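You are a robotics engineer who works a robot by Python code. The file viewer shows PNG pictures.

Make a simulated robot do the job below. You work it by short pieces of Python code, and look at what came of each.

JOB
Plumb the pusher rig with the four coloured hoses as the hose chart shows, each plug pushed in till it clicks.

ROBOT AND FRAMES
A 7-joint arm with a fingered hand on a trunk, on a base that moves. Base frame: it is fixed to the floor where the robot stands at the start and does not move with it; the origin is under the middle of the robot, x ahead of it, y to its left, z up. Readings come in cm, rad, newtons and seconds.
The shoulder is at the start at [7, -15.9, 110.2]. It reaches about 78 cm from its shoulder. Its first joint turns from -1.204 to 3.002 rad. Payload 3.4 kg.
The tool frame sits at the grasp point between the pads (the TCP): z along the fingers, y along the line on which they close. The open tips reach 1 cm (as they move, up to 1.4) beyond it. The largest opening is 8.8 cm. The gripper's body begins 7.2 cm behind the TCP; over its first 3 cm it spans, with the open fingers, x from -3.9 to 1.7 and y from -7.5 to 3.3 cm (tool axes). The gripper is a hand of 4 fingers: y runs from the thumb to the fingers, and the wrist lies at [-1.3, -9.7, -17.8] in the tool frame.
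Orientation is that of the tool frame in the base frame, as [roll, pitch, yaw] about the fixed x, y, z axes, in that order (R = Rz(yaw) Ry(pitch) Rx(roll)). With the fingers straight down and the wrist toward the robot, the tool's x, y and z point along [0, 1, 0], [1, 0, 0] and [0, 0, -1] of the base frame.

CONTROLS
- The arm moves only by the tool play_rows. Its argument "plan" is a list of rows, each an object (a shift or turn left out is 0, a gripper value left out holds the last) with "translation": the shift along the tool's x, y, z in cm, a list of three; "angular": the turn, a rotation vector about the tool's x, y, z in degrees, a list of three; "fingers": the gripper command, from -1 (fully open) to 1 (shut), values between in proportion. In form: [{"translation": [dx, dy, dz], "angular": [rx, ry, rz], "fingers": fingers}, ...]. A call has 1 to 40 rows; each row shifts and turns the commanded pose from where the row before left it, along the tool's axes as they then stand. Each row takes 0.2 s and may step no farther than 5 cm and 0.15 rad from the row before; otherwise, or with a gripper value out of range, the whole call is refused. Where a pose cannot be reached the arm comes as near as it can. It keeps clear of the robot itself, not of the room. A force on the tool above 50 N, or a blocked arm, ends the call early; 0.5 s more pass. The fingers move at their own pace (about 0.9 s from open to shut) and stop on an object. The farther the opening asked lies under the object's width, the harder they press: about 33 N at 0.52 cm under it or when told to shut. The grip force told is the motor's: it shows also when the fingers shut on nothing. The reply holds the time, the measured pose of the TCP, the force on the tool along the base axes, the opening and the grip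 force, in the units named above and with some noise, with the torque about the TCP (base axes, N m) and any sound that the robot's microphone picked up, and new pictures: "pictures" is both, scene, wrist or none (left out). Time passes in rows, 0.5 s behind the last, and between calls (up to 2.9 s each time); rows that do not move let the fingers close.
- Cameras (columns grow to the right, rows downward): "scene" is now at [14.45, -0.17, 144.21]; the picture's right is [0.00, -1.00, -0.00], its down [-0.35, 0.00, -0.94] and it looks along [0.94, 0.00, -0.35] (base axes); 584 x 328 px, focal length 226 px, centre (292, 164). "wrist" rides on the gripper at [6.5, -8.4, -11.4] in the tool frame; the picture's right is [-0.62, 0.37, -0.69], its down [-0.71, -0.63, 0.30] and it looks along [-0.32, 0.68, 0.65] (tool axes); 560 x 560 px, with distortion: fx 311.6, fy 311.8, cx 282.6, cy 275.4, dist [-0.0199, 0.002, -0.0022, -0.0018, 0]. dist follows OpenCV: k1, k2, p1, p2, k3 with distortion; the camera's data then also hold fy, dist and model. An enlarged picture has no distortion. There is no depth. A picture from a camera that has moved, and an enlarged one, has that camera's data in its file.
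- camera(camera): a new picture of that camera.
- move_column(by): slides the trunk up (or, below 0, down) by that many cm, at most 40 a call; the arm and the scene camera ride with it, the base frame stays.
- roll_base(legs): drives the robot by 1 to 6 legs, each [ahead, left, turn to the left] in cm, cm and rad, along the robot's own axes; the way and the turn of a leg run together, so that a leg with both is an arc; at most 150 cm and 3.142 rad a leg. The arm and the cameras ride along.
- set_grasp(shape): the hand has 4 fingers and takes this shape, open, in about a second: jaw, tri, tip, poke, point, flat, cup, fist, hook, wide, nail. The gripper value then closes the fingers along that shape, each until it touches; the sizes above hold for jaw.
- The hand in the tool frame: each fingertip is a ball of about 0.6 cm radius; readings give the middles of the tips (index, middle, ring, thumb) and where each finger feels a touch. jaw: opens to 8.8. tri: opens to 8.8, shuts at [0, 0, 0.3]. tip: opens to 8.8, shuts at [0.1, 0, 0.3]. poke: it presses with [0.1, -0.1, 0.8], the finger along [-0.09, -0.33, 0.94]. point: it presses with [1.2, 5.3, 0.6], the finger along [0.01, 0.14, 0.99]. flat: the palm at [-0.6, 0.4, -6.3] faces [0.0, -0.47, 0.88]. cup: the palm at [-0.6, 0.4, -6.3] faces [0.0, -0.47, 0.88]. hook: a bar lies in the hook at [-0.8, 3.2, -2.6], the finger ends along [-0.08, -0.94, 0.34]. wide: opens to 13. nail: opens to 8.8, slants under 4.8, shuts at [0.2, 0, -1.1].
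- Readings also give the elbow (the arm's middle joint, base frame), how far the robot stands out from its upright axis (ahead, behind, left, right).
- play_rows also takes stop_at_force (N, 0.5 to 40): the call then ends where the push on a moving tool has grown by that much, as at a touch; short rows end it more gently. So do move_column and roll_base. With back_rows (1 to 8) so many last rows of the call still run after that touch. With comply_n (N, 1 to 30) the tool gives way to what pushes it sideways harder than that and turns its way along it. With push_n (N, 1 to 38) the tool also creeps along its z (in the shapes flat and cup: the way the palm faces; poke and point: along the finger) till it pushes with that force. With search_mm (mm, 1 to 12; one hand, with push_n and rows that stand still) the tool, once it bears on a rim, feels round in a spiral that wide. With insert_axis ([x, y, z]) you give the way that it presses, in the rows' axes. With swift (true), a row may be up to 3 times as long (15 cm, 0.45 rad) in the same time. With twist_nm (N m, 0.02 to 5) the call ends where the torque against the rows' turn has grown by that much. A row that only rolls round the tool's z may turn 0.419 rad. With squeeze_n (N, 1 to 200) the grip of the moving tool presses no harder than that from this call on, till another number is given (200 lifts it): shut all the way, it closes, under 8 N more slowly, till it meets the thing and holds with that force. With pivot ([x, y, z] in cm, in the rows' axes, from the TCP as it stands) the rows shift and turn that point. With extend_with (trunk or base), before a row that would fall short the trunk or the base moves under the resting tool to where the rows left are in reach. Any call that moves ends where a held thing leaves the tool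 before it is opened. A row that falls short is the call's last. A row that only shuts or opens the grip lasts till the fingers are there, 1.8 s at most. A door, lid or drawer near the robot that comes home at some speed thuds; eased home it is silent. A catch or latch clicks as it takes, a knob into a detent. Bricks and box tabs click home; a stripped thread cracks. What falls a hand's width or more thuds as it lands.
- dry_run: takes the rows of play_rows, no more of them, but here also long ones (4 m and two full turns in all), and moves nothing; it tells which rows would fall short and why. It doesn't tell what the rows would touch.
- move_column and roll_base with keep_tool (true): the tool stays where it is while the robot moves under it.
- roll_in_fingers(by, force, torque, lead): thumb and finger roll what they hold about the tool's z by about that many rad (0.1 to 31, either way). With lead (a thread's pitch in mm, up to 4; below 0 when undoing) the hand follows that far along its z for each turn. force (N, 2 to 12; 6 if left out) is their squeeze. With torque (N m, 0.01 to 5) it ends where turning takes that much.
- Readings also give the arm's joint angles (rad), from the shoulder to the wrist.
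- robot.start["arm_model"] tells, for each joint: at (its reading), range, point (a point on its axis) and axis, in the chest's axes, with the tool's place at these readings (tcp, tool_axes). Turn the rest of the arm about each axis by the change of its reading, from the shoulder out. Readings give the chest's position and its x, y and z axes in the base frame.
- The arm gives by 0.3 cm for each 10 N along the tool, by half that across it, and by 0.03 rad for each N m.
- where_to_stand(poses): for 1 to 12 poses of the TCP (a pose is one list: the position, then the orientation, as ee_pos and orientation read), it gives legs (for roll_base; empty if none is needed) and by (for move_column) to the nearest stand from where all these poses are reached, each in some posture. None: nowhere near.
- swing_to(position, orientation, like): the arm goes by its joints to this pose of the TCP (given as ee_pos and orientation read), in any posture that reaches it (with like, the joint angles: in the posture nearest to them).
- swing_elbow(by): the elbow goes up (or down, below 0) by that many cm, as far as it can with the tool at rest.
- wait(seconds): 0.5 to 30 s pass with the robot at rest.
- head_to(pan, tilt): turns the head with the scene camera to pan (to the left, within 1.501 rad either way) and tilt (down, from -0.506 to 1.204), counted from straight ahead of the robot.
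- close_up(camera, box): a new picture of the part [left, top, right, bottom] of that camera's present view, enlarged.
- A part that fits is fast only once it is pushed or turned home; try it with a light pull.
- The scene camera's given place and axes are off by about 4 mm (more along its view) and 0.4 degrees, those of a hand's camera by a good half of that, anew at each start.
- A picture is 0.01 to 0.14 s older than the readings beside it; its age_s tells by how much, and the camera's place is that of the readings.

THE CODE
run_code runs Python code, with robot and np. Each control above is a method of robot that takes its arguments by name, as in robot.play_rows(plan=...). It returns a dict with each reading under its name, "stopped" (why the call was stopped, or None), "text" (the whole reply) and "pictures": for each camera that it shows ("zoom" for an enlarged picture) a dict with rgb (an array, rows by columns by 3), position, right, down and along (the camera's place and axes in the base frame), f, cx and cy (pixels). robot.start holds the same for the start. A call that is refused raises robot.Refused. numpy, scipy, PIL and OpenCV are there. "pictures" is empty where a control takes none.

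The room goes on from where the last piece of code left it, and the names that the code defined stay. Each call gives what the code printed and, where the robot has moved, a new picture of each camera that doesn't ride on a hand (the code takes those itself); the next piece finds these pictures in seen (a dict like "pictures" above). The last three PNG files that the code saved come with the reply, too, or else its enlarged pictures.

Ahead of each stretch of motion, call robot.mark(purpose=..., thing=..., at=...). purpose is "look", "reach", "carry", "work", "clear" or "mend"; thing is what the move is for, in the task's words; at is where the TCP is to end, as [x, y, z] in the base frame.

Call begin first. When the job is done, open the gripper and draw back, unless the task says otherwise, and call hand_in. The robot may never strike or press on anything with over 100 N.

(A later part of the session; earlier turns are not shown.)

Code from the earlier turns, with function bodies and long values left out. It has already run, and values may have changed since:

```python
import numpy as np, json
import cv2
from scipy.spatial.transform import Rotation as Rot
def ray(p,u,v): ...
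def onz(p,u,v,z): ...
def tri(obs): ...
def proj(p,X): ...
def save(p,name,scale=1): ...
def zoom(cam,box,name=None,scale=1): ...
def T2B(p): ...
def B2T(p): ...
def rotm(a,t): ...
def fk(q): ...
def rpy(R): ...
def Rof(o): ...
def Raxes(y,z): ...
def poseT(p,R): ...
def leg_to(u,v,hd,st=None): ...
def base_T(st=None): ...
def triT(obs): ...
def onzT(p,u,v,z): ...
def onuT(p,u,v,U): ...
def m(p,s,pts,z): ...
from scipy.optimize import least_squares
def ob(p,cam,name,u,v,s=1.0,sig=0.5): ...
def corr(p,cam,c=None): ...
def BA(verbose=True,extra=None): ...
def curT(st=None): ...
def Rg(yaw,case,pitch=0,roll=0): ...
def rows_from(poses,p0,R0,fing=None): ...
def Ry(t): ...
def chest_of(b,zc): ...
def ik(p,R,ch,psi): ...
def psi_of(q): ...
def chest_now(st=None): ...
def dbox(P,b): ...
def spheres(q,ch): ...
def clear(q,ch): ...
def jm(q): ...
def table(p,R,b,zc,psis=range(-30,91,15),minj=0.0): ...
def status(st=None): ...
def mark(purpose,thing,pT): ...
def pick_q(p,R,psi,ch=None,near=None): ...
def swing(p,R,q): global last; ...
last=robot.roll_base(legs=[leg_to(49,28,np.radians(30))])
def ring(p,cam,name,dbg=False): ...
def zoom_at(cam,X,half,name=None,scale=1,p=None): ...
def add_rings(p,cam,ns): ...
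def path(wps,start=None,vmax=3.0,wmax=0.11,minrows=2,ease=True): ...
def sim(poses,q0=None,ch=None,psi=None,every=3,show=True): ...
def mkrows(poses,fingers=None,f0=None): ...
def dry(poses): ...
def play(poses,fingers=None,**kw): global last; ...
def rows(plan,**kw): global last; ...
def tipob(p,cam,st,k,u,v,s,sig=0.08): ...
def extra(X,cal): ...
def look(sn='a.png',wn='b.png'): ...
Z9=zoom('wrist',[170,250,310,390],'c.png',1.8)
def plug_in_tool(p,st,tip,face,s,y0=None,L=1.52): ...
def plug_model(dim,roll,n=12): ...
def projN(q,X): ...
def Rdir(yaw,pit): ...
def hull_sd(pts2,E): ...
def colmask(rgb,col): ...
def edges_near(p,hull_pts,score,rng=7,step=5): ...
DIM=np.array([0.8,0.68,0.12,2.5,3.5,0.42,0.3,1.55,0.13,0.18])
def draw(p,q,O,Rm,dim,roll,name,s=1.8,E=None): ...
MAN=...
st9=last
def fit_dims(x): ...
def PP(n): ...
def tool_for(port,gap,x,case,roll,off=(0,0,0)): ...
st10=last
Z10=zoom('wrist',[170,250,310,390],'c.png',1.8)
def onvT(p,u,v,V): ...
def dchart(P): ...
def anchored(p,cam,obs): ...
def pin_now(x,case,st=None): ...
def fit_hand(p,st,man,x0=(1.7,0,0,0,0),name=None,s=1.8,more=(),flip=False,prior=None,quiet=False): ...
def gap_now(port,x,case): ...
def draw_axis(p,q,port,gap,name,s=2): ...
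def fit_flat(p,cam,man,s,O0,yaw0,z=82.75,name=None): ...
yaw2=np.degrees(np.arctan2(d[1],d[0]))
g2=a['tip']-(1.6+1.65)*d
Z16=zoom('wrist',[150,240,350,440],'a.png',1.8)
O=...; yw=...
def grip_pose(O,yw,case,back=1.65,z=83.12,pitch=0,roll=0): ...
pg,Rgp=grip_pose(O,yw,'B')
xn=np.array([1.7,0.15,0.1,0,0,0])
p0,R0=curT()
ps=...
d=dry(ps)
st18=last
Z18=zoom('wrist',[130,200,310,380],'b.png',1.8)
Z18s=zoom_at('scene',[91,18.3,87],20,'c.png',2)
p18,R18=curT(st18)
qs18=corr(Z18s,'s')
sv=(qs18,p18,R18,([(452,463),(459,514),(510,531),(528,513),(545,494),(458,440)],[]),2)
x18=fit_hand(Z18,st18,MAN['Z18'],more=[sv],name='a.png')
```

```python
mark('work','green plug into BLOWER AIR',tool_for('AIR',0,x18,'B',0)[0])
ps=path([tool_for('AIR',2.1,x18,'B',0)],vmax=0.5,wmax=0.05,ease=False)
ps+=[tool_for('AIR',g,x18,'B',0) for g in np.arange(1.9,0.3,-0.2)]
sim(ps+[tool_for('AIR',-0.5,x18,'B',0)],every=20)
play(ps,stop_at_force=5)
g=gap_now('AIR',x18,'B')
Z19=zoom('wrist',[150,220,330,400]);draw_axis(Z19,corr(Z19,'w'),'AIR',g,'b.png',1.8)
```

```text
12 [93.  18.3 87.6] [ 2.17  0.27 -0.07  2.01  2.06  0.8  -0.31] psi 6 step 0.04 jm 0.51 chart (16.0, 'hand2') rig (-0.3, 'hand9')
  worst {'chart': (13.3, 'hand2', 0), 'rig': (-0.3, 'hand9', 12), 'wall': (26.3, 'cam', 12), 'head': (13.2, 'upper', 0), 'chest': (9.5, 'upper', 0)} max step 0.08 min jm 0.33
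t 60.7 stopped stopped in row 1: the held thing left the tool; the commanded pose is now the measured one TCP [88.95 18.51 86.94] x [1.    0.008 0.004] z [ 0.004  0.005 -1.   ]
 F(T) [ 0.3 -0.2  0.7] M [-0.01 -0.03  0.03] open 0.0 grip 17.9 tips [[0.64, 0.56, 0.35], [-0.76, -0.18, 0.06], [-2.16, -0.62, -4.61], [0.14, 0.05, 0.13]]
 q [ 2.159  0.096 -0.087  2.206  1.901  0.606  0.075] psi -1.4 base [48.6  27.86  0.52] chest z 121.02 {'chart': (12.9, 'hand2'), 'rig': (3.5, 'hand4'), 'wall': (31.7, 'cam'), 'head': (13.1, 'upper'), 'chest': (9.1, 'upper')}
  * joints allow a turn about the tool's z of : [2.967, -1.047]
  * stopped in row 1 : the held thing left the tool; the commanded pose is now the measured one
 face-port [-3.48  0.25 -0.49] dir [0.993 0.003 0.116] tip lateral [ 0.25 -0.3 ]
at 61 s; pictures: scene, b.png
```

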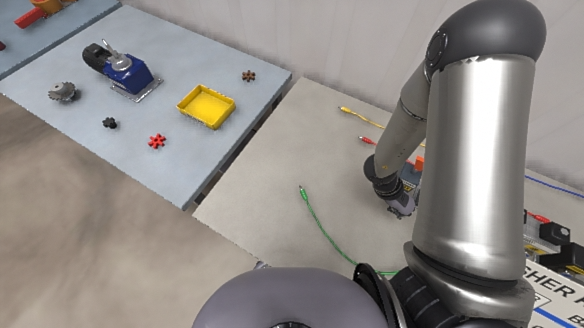

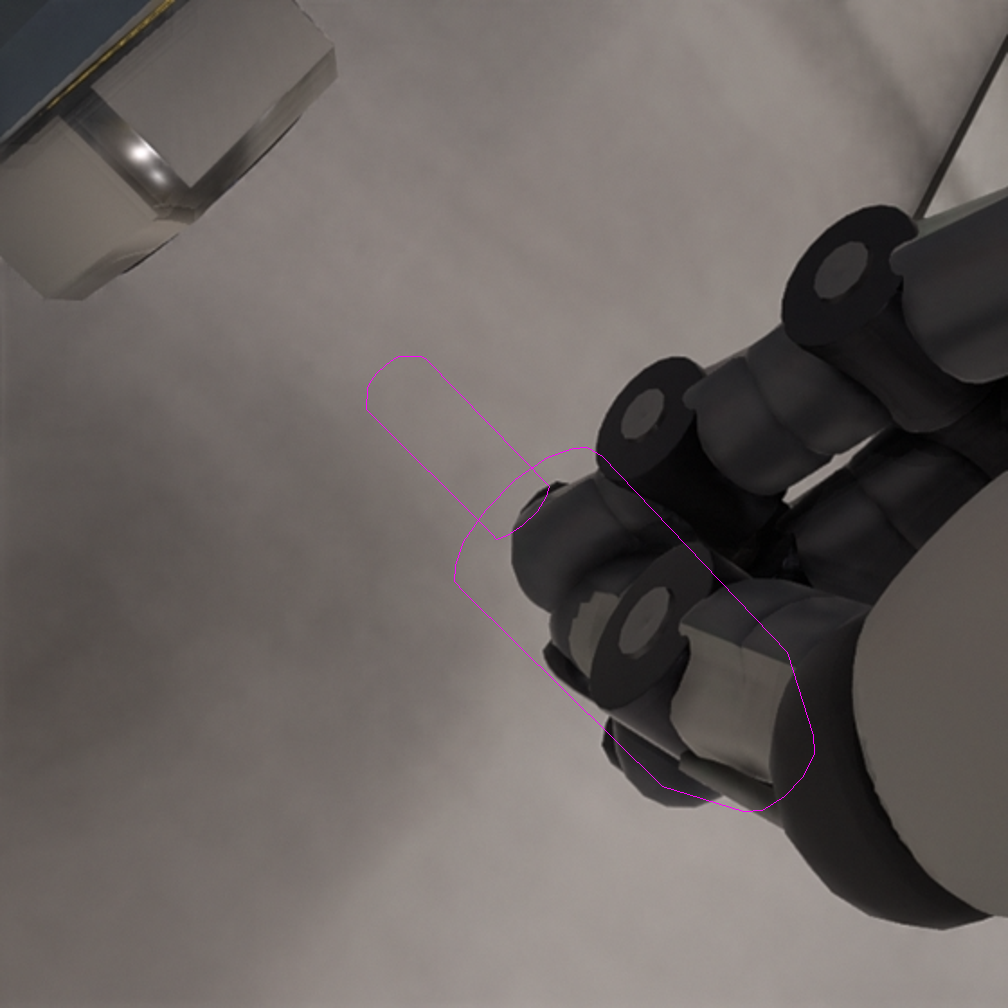

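```python
S20,W20=look('a.png','c.png')
Z20=zoom('scene',[270,172,340,212],'b.png',2)
print(onzT(corr(S20,'s'),303,193,82.75))
```

```text
[81.71899048 42.62848022 82.75      ]
at 61 s; pictures: a.png, c.png, b.png
```

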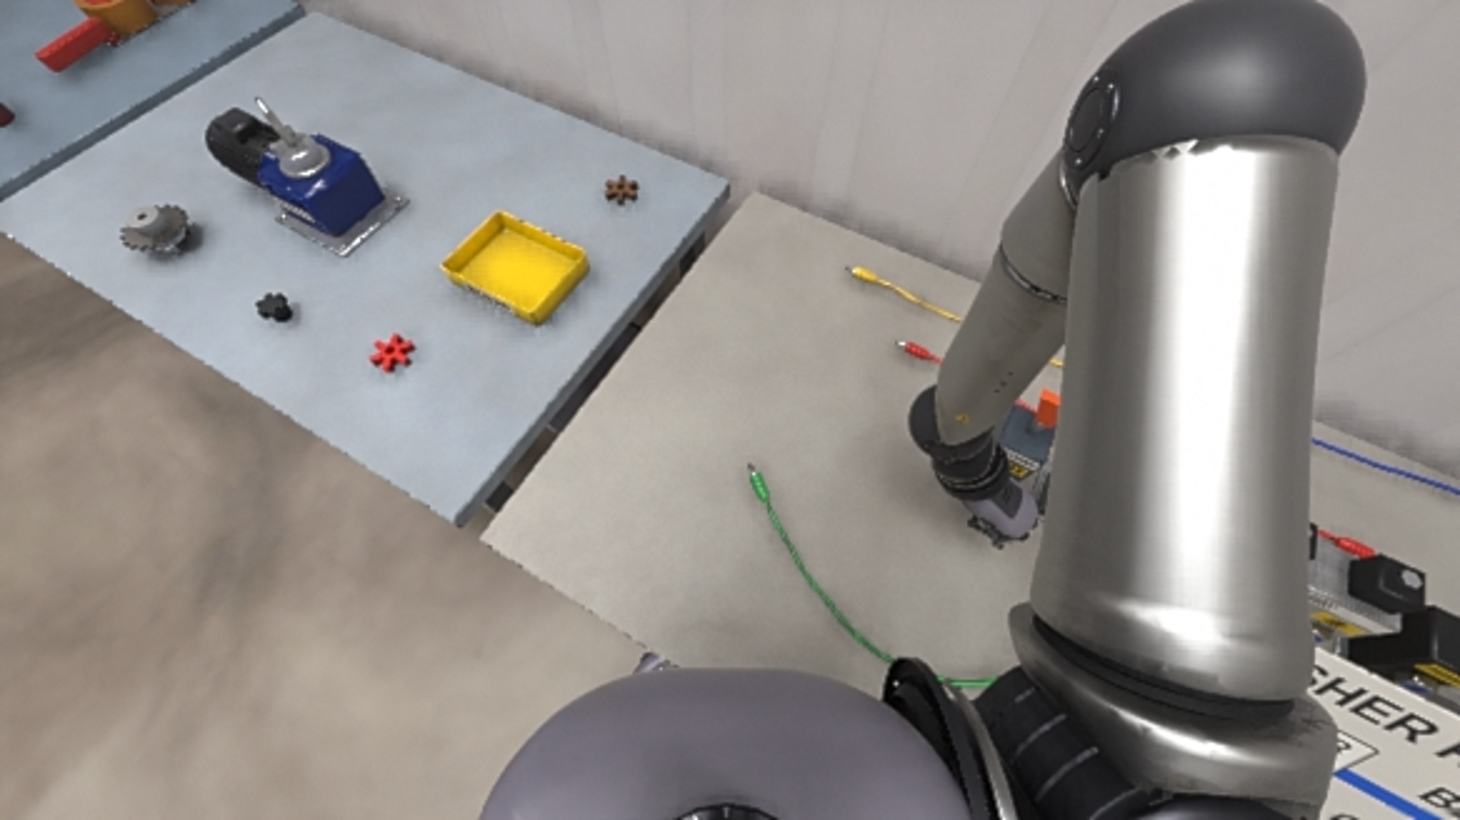

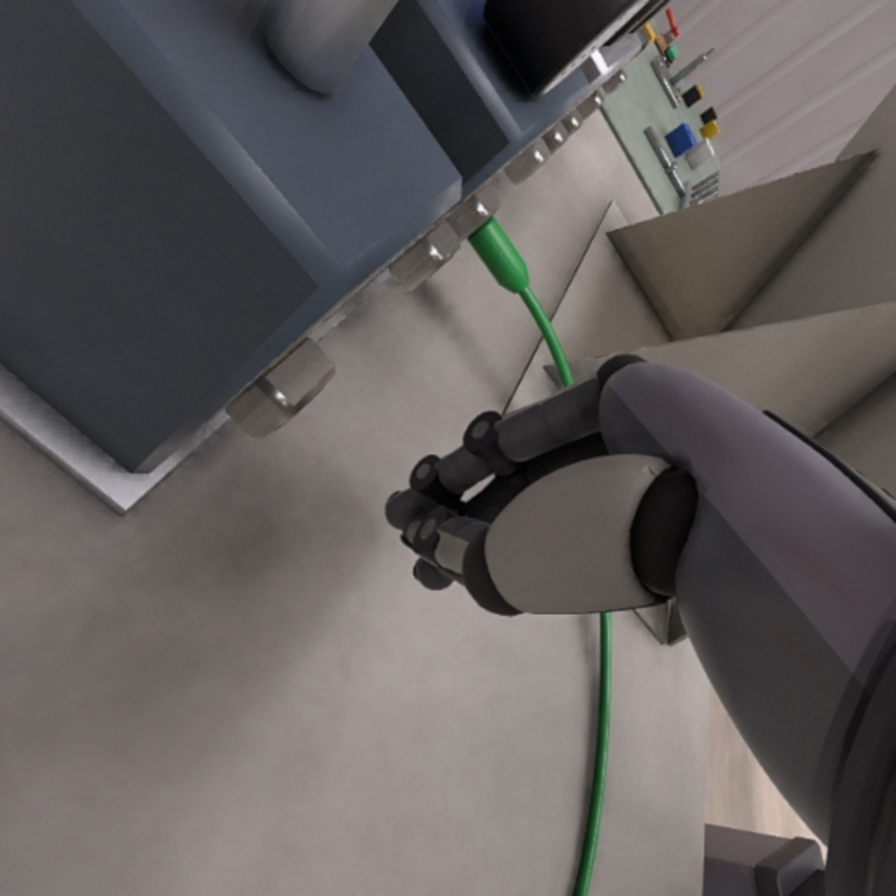

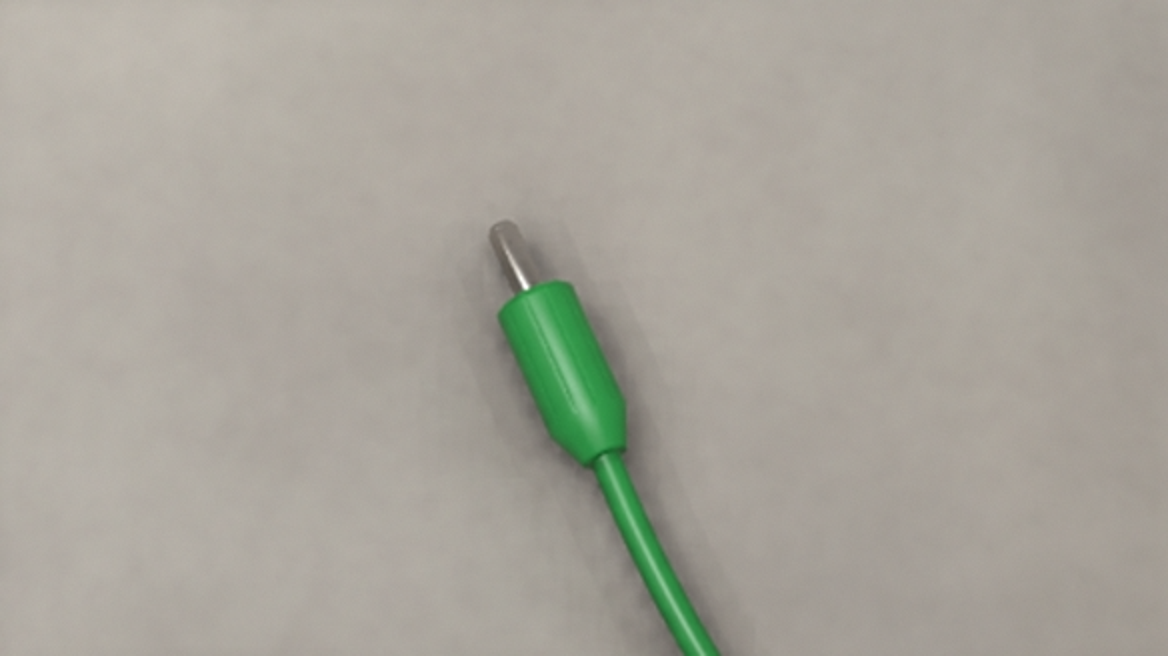

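```python
O,yw=fit_flat(Z20,'s',([(498,316),(547,430),(584,464),(626,450),(626,400),(572,285),(553,280),(520,291)],[(488,232),(500,262),(513,291),(517,223),(528,251),(539,281),(503,219)]),2,[82.7,44],52)
pg,Rgp=grip_pose(O,yw,'B',back=1.5,z=82.95)
mark('mend','green hose, dropped plug',pg)
ps=path([([86.5,26,89.5],Rg(15,'B')),([82.5,40,88.5],Rg(45,'B')),(pg+[0,0,3.8],Rgp),(pg+[0,0,1.9],Rgp)],vmax=3.5);print(len(ps));sim(ps);d=dry(ps)
assert 'every row' in d['text']
play(ps,fingers=0.22)
Z21=zoom('wrist',[150,240,350,440],'a.png',1.8);st21=last
```

```text
cost 2.5 face [82.36 43.38] yaw 52.9
11
   2 [86.6 25.7 89.5] [ 2.26 -0.08  0.13  2.27  1.94  0.69  0.06] psi 3 step 0.09 jm 0.24 chart (16.7, 'hand2') rig (5.5, 'hand9')
   5 [84.2 34.5 89.2] [ 2.25 -0.24  0.37  2.18  1.94  0.79  0.02] psi 9 step 0.07 jm 0.16 chart (19.5, 'upper') rig (12.1, 'hand9')
   8 [81.7 41.6 87.7] [ 2.19 -0.39  0.5   2.06  1.85  0.86 -0.05] psi 13 step 0.05 jm 0.01 chart (19.5, 'upper') rig (19.6, 'hand9')
   10 [81.4 42.2 84.9] [ 2.07 -0.39  0.48  2.01  1.73  0.89  0.01] psi 16 step 0.07 jm 0.01 chart (19.5, 'upper') rig (20.3, 'hand9')
  worst {'chart': (13.5, 'hand2', 0), 'rig': (4.2, 'hand9', 0), 'wall': (32.7, 'cam', 0), 'head': (9.2, 'upper', 7), 'chest': (4.0, 'upper', 9)} max step 0.09 min jm 0.0
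dry: every row is in reach
t 64.1 stopped None TCP [81.48 42.36 84.77] x [ 0.607  0.795 -0.003] z [ 0.003 -0.006 -1.   ]
 F(T) [ 0.1 -0.7  0.1] M [0.04 0.01 0.02] open 3.38 grip 0.0 tips [[0.71, 2.35, 0.25], [-0.66, 2.2, 0.45], [-2.16, -0.62, -4.61], [0.04, -2.48, 0.18]]
 q [ 1.943 -0.185  0.593  2.005  1.569  1.134  0.023] psi 32.7 base [48.6  27.86  0.52] chest z 120.86 {'chart': (19.4, 'upper'), 'rig': (20.4, 'hand9'), 'wall': (41.1, 'upper'), 'head': (13.0, 'upper'), 'chest': (5.9, 'upper')}
  * joints allow a turn about the tool's z of : [4.363, -3.84]
at 64 s; pictures: scene, a.png
```

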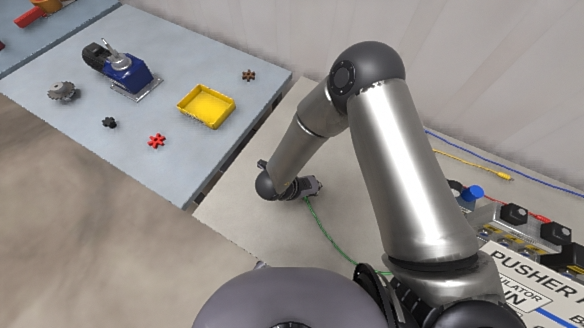

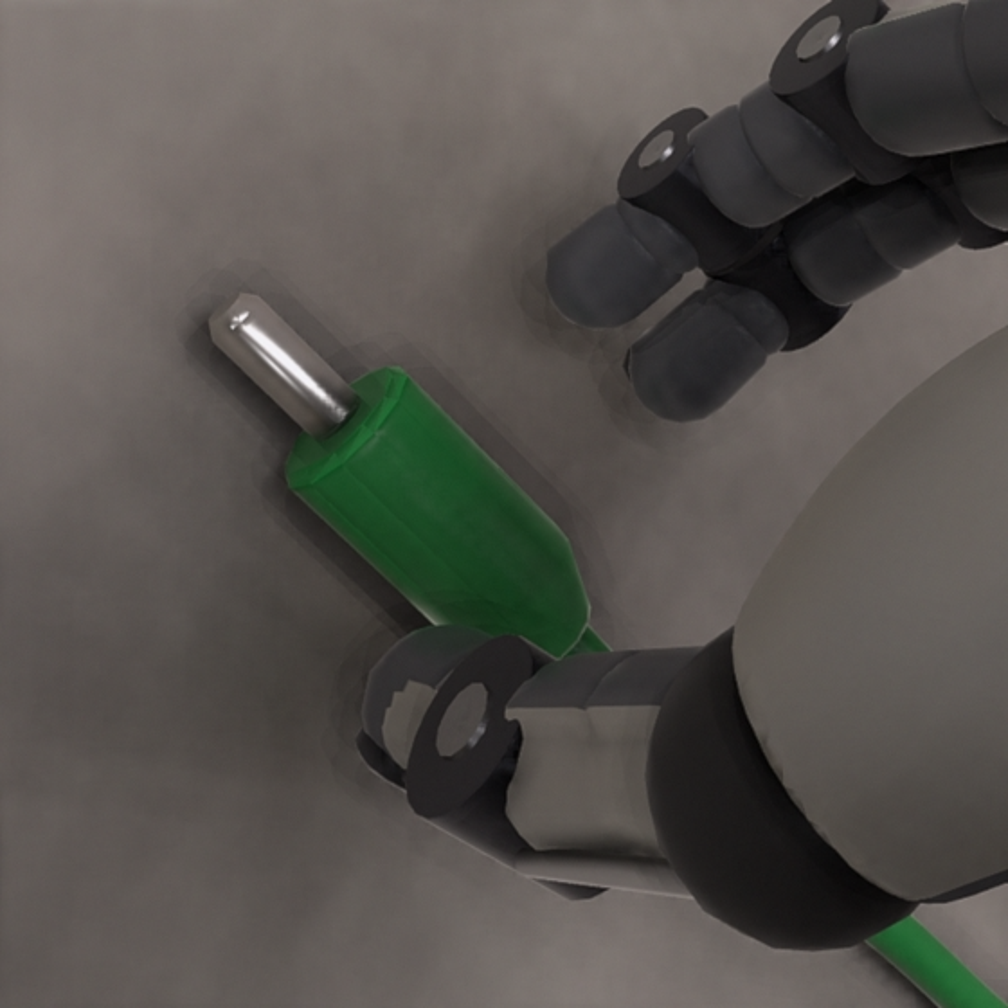

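```python
O,yw=fit_flat(Z21,'w',([(286,462),(288,486),(360,556),(433,625),(385,367),(403,369),(485,452),(567,538),(590,608),(352,383),(301,434)],[(208,322),(214,344),(258,387),(303,430),(258,298),(305,342),(349,385),(243,293)]),1.8,O,yw)
def touch_and_close(O,yw,case,back=1.5,pitch=0,roll=0,sq=18,zlo=82.45):
    pg,Rgp=grip_pose(O,yw,case,back=back,z=83.3,pitch=pitch,roll=roll)
    ps=path([(pg+[0,0,0.7],Rgp),(pg,Rgp)],vmax=0.8,ease=False)
    ps+=[(pg-[0,0,dz],Rgp) for dz in np.arange(0.15,83.3-zlo,0.15)]
    play(ps,stop_at_force=2.5)
    z=curT()[0][2]
    if not 82.6<z<83.25: print('unexpected height, not closing');return False
    rows([{'fingers':1.0}],squeeze_n=sq);return True
touch_and_close(O,yw,'B')
Z22=zoom('wrist',[170,250,310,390],'a.png',1.8);st22=last
```

```text
cost 1.4 face [82.17 43.55] yaw 52.4
t 66.2 stopped stopped in row 7: the force on the tool changed by as much as was asked; the commanded pose now lies on the row's line, as far along as the tool got TCP [81.15 42.18 82.95] x [ 0.606  0.796 -0.001] z [-0.003  0.001 -1.   ]
 F(T) [-0.4 -0.3  0.1] M [ 0.    0.   -0.01] open 3.49 grip 0.0 tips [[0.71, 2.35, 0.25], [-0.85, 2.29, 0.26], [-2.16, -0.62, -4.61], [0.04, -2.48, 0.18]]
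 q [ 1.887 -0.206  0.562  1.97   1.536  1.115  0.051] psi 32.7 base [48.6  27.86  0.52] chest z 120.74 {'chart': (19.4, 'upper'), 'rig': (20.5, 'hand9'), 'wall': (41.2, 'upper'), 'head': (13.2, 'upper'), 'chest': (5.8, 'upper')}
  * joints allow a turn about the tool's z of : [4.363, -3.491]
  * stopped in row 7 : the force on the tool changed by as much as was asked; the commanded pose now lies on the row's line, as far along as the tool got
t 67.6 stopped None TCP [81.21 42.32 82.94] x [ 0.607  0.795 -0.001] z [-0.003  0.001 -1.   ]
 F(T) [0.1 0.5 1.2] M [ 0.01 -0.02  0.  ] open 1.03 grip 18.9 tips [[0.73, 1.17, 0.39], [-0.81, 1.05, 0.4], [-2.1, -0.68, -4.85], [-0.01, -1.29, 0.21]]
 q [ 1.885 -0.206  0.564  1.97   1.536  1.115  0.052] psi 32.9 base [48.6  27.86  0.52] chest z 120.74 {'chart': (19.4, 'upper'), 'rig': (20.6, 'hand9'), 'wall': (41.2, 'upper'), 'head': (13.3, 'upper'), 'chest': (5.7, 'upper')}
  * mean force : [0.48, -0.05, 0.68]
  * touch : [[0.7, 0.7, 0.44], [-0.83, 0.82, 0.5], None, [-0.02, -0.88, 0.17]]
  * joints allow a turn about the tool's z of : [4.363, -3.491]
at 68 s; pictures: scene, a.png
```

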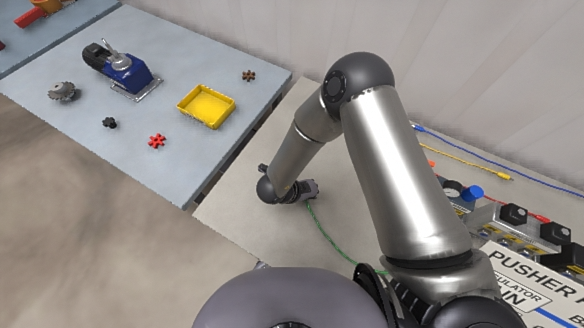

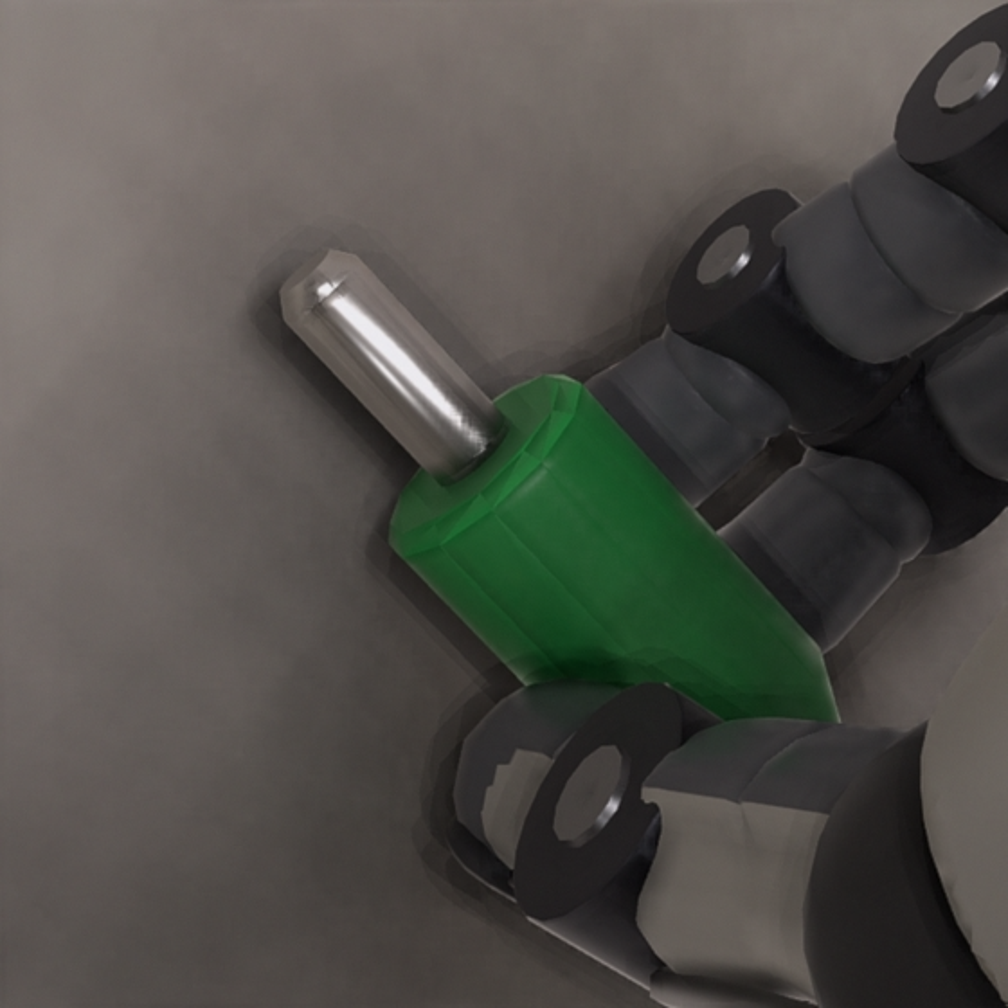

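```python
MAN['Z22']=([(392,515),(390,545),(456,615),(524,686),(549,376),(579,380),(660,470),(740,561),(822,653),(495,398),(421,467)],[(280,291),(284,318),(352,392),(421,465),(359,257),(425,328),(490,397),(331,249),(303,265)])
x22=fit_hand(Z22,st22,MAN['Z22'])
from scipy.spatial import ConvexHull
from scipy.ndimage import map_coordinates
def tool_cam(p,st):
    return corr(p,'w')
def outline_samples(P2,step):
    h=P2[ConvexHull(P2).vertices];out=[]
    for a,b in zip(h,np.roll(h,-1,0)):
        L=np.linalg.norm(b-a)
        if L<2: continue
        t=(b-a)/L
        for s in np.arange(min(step/2,L/2),L,step): out.append((a+t*s,np.array([t[1],-t[0]])))
    return out
def auto_man(p,q,O,Rm,roll,col,rng,occl=None,step=14,pin=True):
    sc=colmask(p['rgb'],col);im=cv2.GaussianBlur(p['rgb'].astype(np.float32),(0,0),1.0);H,W=sc.shape
    Ms,Mp=plug_model(DIM,roll);Ps,Pp=projN(q,O+Ms@Rm.T),projN(q,O+Mp@Rm.T);o=np.arange(-rng,rng+0.01,0.25);Es=[];Ep=[]
    lev=np.percentile(sc,99.5)
    def prof(img,c,n):
        t=np.array([-n[1],n[0]]);return np.mean([map_coordinates(img,[(c[1]+k*t[1]+o*n[1])-0.5,(c[0]+k*t[0]+o*n[0])-0.5],order=1,mode='nearest') for k in (-2,0,2)],axis=0)
    for c,n in outline_samples(Ps,step):
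        if not(3<c[0]<W-3 and 3<c[1]<H-3) or hull_sd(Pp,c[None])[0]<3: continue
        if occl is not None and occl(c): continue
        v=prof(sc,c,n)
        ins=np.where(v>0.3*lev)[0]
        if len(ins)==0 or ins[-1]>len(o)-6: continue
        # outermost colour edge, refined on the full-colour gradient
        g=sum(np.gradient(prof(im[...,k],c,n))**2 for k in range(3));w=np.abs(o-o[ins[-1]]-0.5)<3.0
        i=np.argmax(g*w);Es.append(c+o[i]*n)
    if pin:
        for c,n in outline_samples(Pp,step*0.6):
            if not(3<c[0]<W-3 and 3<c[1]<H-3) or hull_sd(Ps,c[None])[0]<4: continue
            if occl is not None and occl(c): continue
            g=np.sqrt(sum(np.gradient(prof(im[...,k],c,n))**2 for k in range(3)))*np.exp(-0.5*(o/(0.5*rng))**2)*(np.abs(o)<min(rng,5));i=g.argmax()
            if g[i]>0.5: Ep.append(c+o[i]*n)
    return np.array(Es).reshape(-1,2),np.array(Ep).reshape(-1,2)
def thumb_occl(q,pp,R,st):
    ty=-1.25
    balls=[([0,ty,0.25],0.72),([0,ty-0.9,-0.9],0.95),([0,ty-0.5,-0.3],0.8),([0,ty-1.0,-1.8],0.8),([0,ty-1.1,-2.8],0.9),([0,ty-1.3,-4],1.3),([0,-3,-5.5],1.9)]
    C=[(proj(q,T2B(pp+R@b)),r*q['f']/np.linalg.norm(T2B(pp+R@b)-q['position'])) for b,r in balls]
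    return lambda c:any(np.linalg.norm(c-cc)<rr for cc,rr in C)
def auto_hand(p,st,col,x0=(1.6,0.05,0.1,0,0.04,0.15),name=None,flip=False,pin=True,occl2=None):
    pp,R0_=curT(st);R=R0_@(Rot.from_euler('z',np.pi).as_matrix() if flip else np.eye(3));q=corr(p,'w');oc1=thumb_occl(q,pp,R0_,st);x=np.array(x0,float)
    oc=oc1 if occl2 is None else (lambda c:oc1(c) or occl2(c))
    for rng,usepin in ((40,False),(20,False),(9,pin),(6,pin)):
        Es,Ep=auto_man(p,q,pp+R@x[:3],R@Rdir(x[3],x[4]),x[5],col,rng,oc,pin=usepin)
        def f(x):
            r=[]
            for M,E in zip(plug_model(DIM,x[5]),(Es,Ep)):
                if len(E): r+=list(hull_sd(projN(q,pp+(x[:3]+M@Rdir(x[3],x[4]).T)@R.T),E)/1.2)
            d=Rdir(x[3],x[4])[:,0];c=x[:3]-d*x[0]/d[0]
            return np.array(r+[c[1]/0.12,(c[2]-0.1)/0.25,x[3]/np.radians(5),x[4]/np.radians(6)])
        b=min((least_squares(f,np.r_[x[:5],ro],loss='cauchy' if rng<15 else 'soft_l1') for ro in np.radians([0,10,20])),key=lambda s:s.cost);x=b.x
    d=Rdir(x[3],x[4])[:,0]
    print('auto',len(Es),len(Ep),'cost',round(b.cost,1),'face',x[:3].round(2),'yaw,pitch,roll',np.degrees(x[3:6]).round(1),'tip',(x[:3]+1.6*d).round(2))
    if name: draw(p,q,pp+R@x[:3],R@Rdir(x[3],x[4]),DIM,x[5],name,1.8,np.vstack([Es,Ep]))
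    return x
import time;t0=time.time()
for p,st,nm in ((Z9,st9,None),(Z10,st10,'b.png'),(Z18,st18,'c.png'),(Z22,st22,'a.png')): auto_hand(p,st,'green',name=nm)
print(time.time()-t0)
```

```text
cost 3.2 face [ 1.58 -0.07  0.18] yaw,pitch,roll [ 1.7  0.2 10.6] tip [ 3.18 -0.02  0.18] offs [-0.  0.]
sd [0.03 0.05 0.07 0.83 1.11 2.78]
auto 29 36 cost 4.8 face [1.65 0.18 0.11] yaw,pitch,roll [ 3.4  1.5 13.9] tip [3.25 0.28 0.07]
auto 31 33 cost 9.0 face [1.75 0.4  0.27] yaw,pitch,roll [-1.2  3.5 13.8] tip [3.35 0.37 0.18]
auto 23 27 cost 10.3 face [1.61 0.16 0.76] yaw,pitch,roll [ 3.   3.7 10.7] tip [3.2  0.25 0.66]
auto 28 35 cost 7.2 face [ 1.56 -0.05  0.23] yaw,pitch,roll [ 1.8 -0.2 10.9] tip [3.16 0.   0.24]
8.437183380126953
at 68 s; pictures: b.png, c.png, a.png
```

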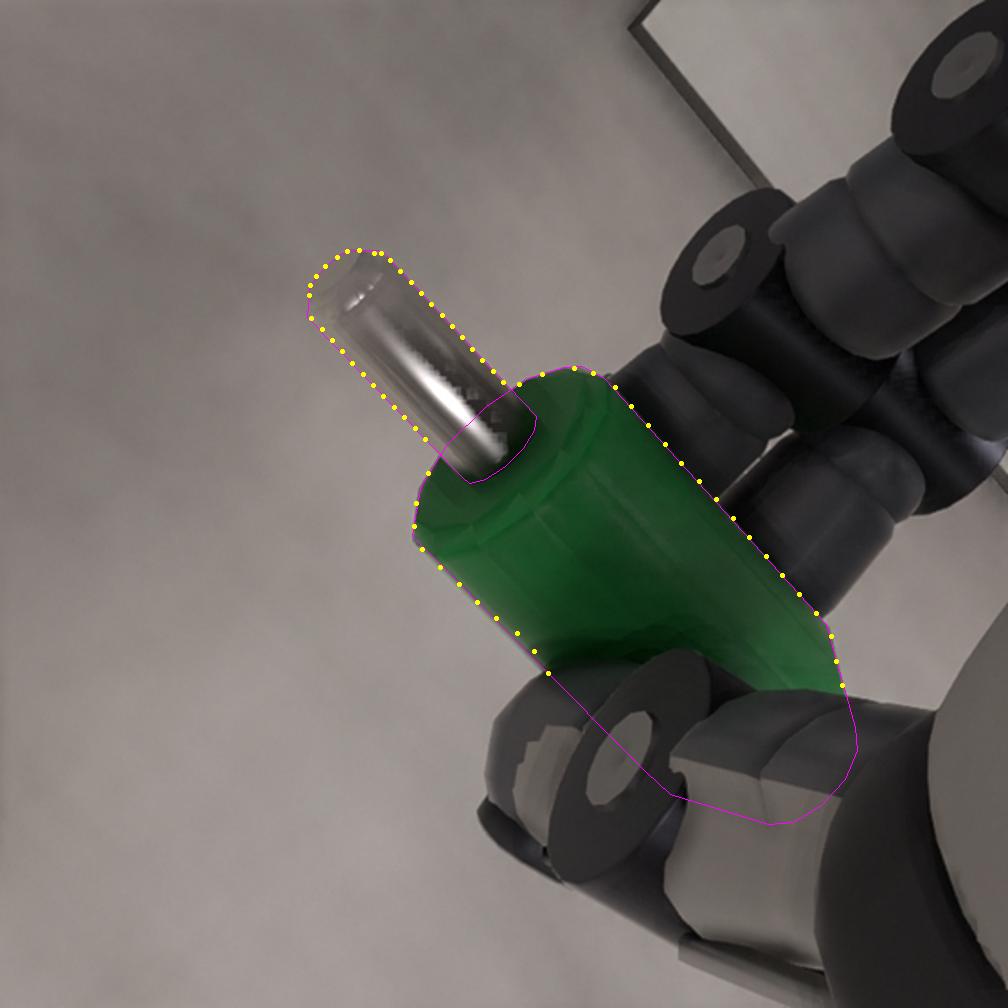

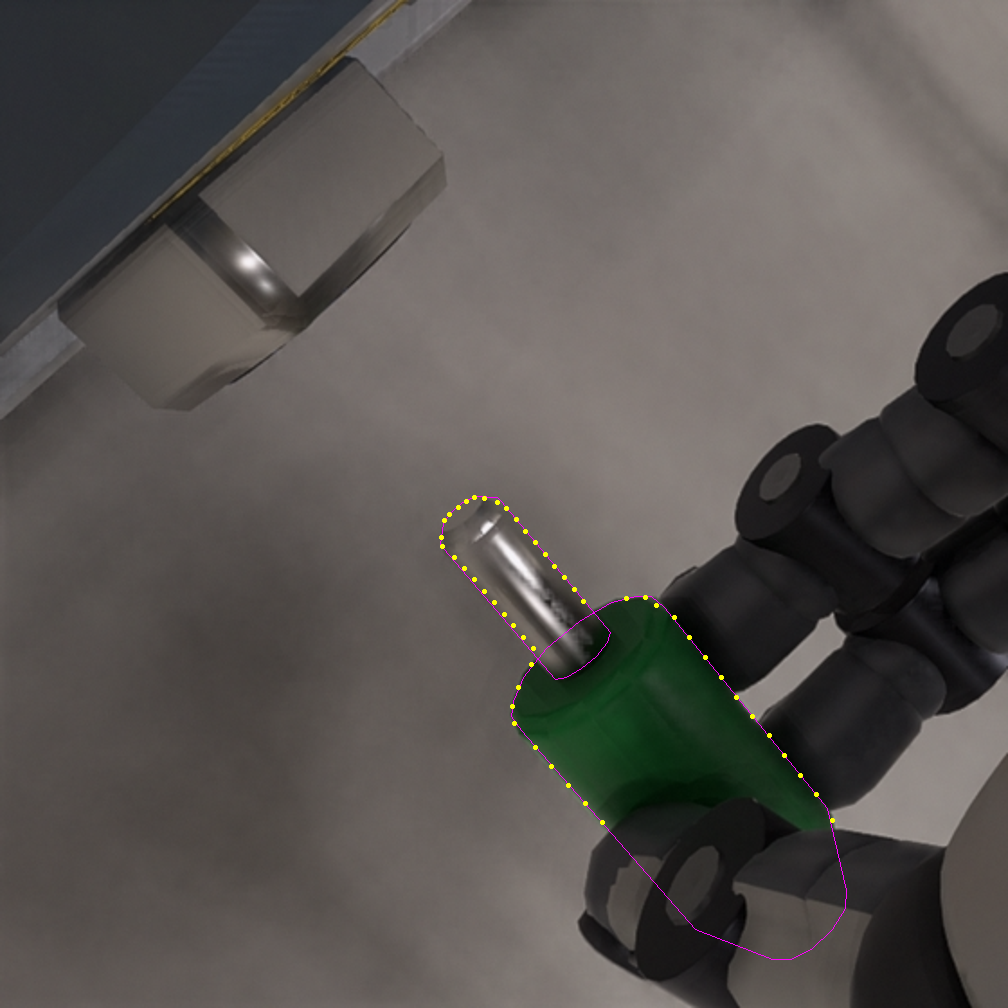

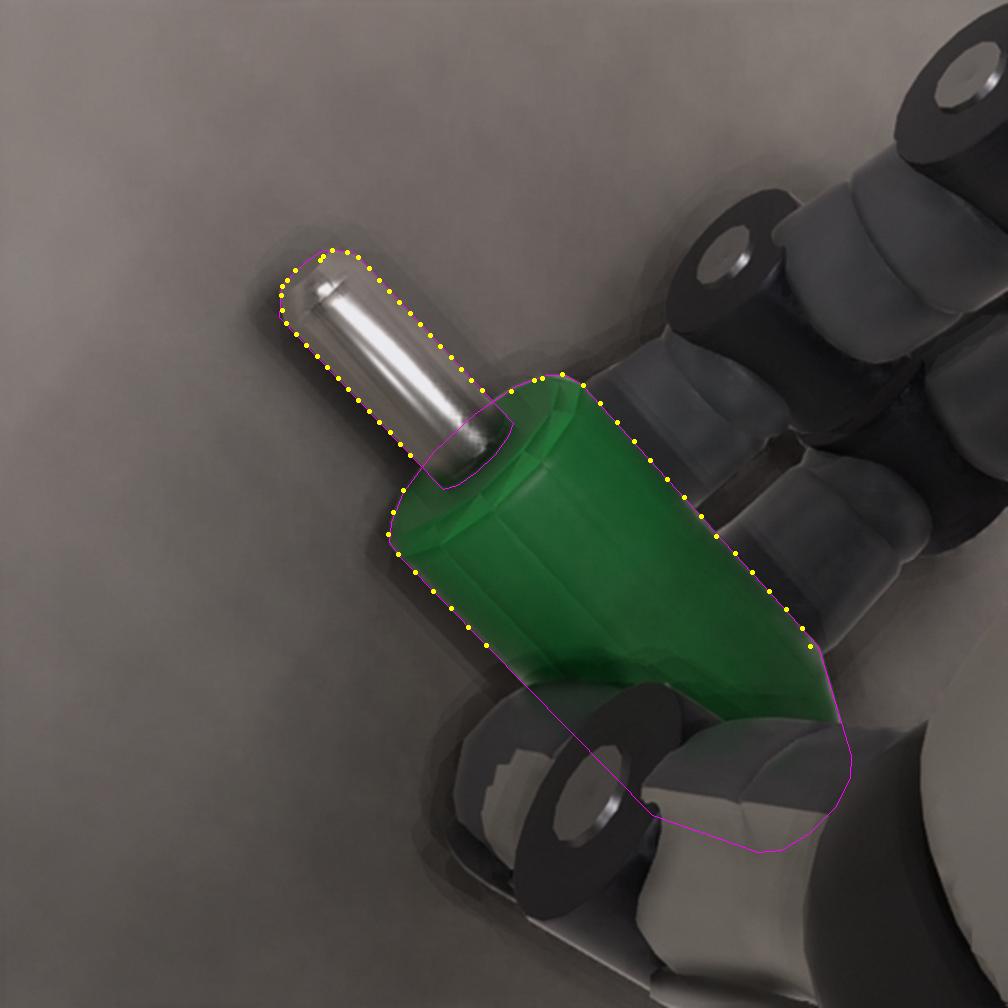

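```python
xn=np.array([1.6,0.0,0.2,0,np.radians(3),0])
mark('carry','green hose, plug for BLOWER AIR',tool_for('AIR',0,xn,'B',0)[0])
p0,R0=curT()
ps=path([(p0+[0.3,-0.5,3],R0),([85.5,31,88],Rg(22,'B')),([88.6,21,87.5],Rg(3,'B',-2)),tool_for('AIR',2.8,xn,'B',0)],vmax=3);print(len(ps));sim(ps,every=6);d=dry(ps)
assert 'every row' in d['text']
play(ps,squeeze_n=13)
st23=last
Z23=zoom('wrist',[150,220,310,380],'b.png',1.8)
x23=auto_hand(Z23,st23,'green',name='a.png');gap_now('AIR',x23,'B')
```

```text
12
   5 [85.  32.4 88. ] [2.08 0.11 0.45 2.18 1.7  1.08 0.15] psi 29 step 0.07 jm 0.33 chart (18.7, 'upper') rig (10.0, 'hand9')
   11 [89.7 18.3 87.2] [2.19 0.52 0.08 2.16 1.7  1.   0.03] psi 24 step 0.03 jm 0.35 chart (13.6, 'hand2') rig (2.3, 'hand4')
  worst {'chart': (13.6, 'hand2', 11), 'rig': (2.3, 'hand4', 11), 'wall': (30.2, 'cam', 11), 'head': (12.9, 'upper', 1), 'chest': (6.1, 'upper', 0)} max step 0.08 min jm 0.23
dry: every row is in reach
t 71.3 stopped None TCP [89.62 18.06 87.13] x [ 0.999  0.009 -0.051] z [-0.051 -0.001 -0.999]
 F(T) [ 0.7 -0.2  0.8] M [ 0.02  0.01 -0.03] open 0.84 grip 13.1 tips [[0.71, 0.95, 0.3], [-0.68, 1.06, 0.36], [-2.15, -0.26, -5.51], [0.02, -1.27, 0.37]]
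 q [2.173 0.506 0.086 2.159 1.695 0.991 0.037] psi 23.3 base [48.6  27.86  0.52] chest z 120.91 {'chart': (13.6, 'hand2'), 'rig': (2.3, 'hand4'), 'wall': (30.3, 'cam'), 'head': (14.0, 'upper'), 'chest': (12.1, 'upper')}
  * touch : [[0.66, 0.56, 0.3], [-0.73, 0.7, 0.38], None, [0.0, -0.93, 0.23]]
  * joints allow a turn about the tool's z of : [2.967, -5.934]
auto 27 32 cost 11.9 face [ 1.8  -0.    0.15] yaw,pitch,roll [ 0.8  3.5 10.4] tip [3.39 0.02 0.06]
 face-port [-2.72 -0.22 -0.07] dir [ 1.    -0.005  0.01 ] tip lateral [-0.23 -0.05]
at 71 s; pictures: scene, b.png, a.png
```

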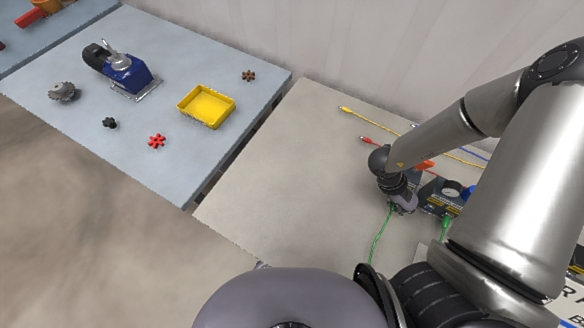

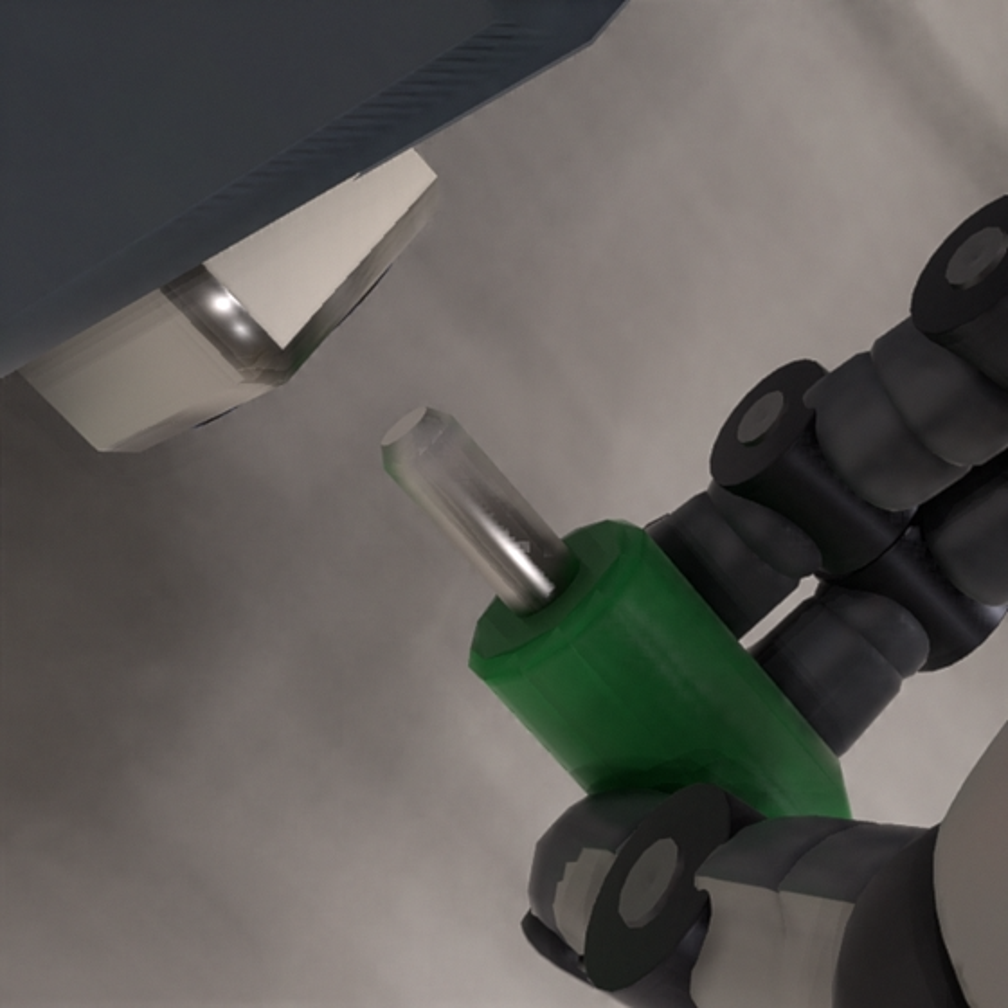

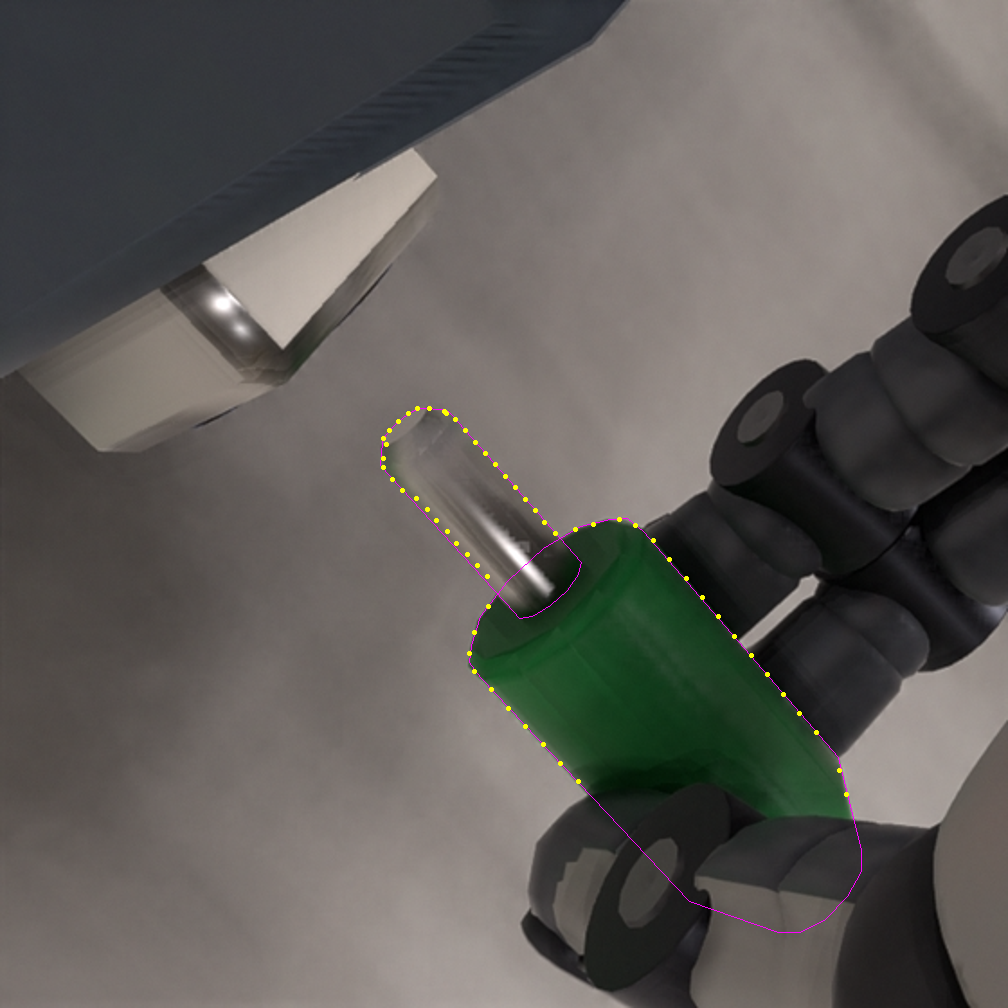

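```python
MAN['Z23']=([(470,650),(470,670),(528,731),(588,795),(606,519),(641,527),(705,602),(772,680),(838,757),(565,539),(494,598),(477,622)],[(381,440),(384,468),(440,535),(493,594),(450,415),(507,477),(562,537),(427,406),(400,420)])
x23=fit_hand(Z23,st23,MAN['Z23']);gap_now('AIR',x23,'B');print(proj(corr(Z23,'w'),T2B(PP('AIR')))*1.8)
mark('work','green plug into BLOWER AIR',tool_for('AIR',0,x23,'B',0)[0])
ps=path([tool_for('AIR',2.1,x23,'B',0)],vmax=0.5,wmax=0.05,ease=False)
ps+=[tool_for('AIR',g,x23,'B',0) for g in np.arange(1.85,0.3,-0.25)]
play(ps,stop_at_force=5)
g=gap_now('AIR',x23,'B')
Z24=zoom('wrist',[150,220,330,400]);draw_axis(Z24,corr(Z24,'w'),'AIR',g,'b.png',1.8)
```

```text
cost 4.1 face [ 1.81 -0.01  0.15] yaw,pitch,roll [ 1.9  2.3 15.4] tip [3.41 0.05 0.09] offs [-0.  0.]
sd [0.03 0.06 0.09 0.81 1.09 2.38]
 face-port [-2.71 -0.22 -0.07] dir [ 1.    -0.023 -0.011] tip lateral [-0.26 -0.08]
[280.14691894 327.05192213]
t 73.6 stopped stopped in row 9: the force on the tool changed by as much as was asked; the commanded pose now lies on the row's line, as far along as the tool got TCP [91.59 18.31 87.12] x [ 0.998  0.042 -0.042] z [-0.042  0.005 -0.999]
 F(T) [ 2.3 -0.  -0.3] M [-0.   -0.03 -0.03] open 0.89 grip 13.1 tips [[0.71, 0.95, 0.3], [-0.56, 0.92, 0.28], [-2.15, -0.26, -5.51], [0.02, -1.27, 0.37]]
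 q [ 2.18   0.513  0.08   2.117  1.688  0.991 -0.021] psi 23.0 base [48.6  27.86  0.53] chest z 120.95 {'chart': (14.8, 'hand2'), 'rig': (1.0, 'hand4'), 'wall': (28.8, 'cam'), 'head': (14.0, 'upper'), 'chest': (12.1, 'upper')}
  * touch : [[0.66, 0.61, 0.28], [-0.58, 0.58, 0.45], None, [0.0, -0.86, 0.15]]
  * joints allow a turn about the tool's z of : [3.142, -5.934]
  * stopped in row 9 : the force on the tool changed by as much as was asked; the commanded pose now lies on the row's line, as far along as the tool got
 face-port [-0.74  0.09 -0.06] dir [ 1.     0.009 -0.002] tip lateral [ 0.1  -0.06]
at 74 s; pictures: scene, b.png
```

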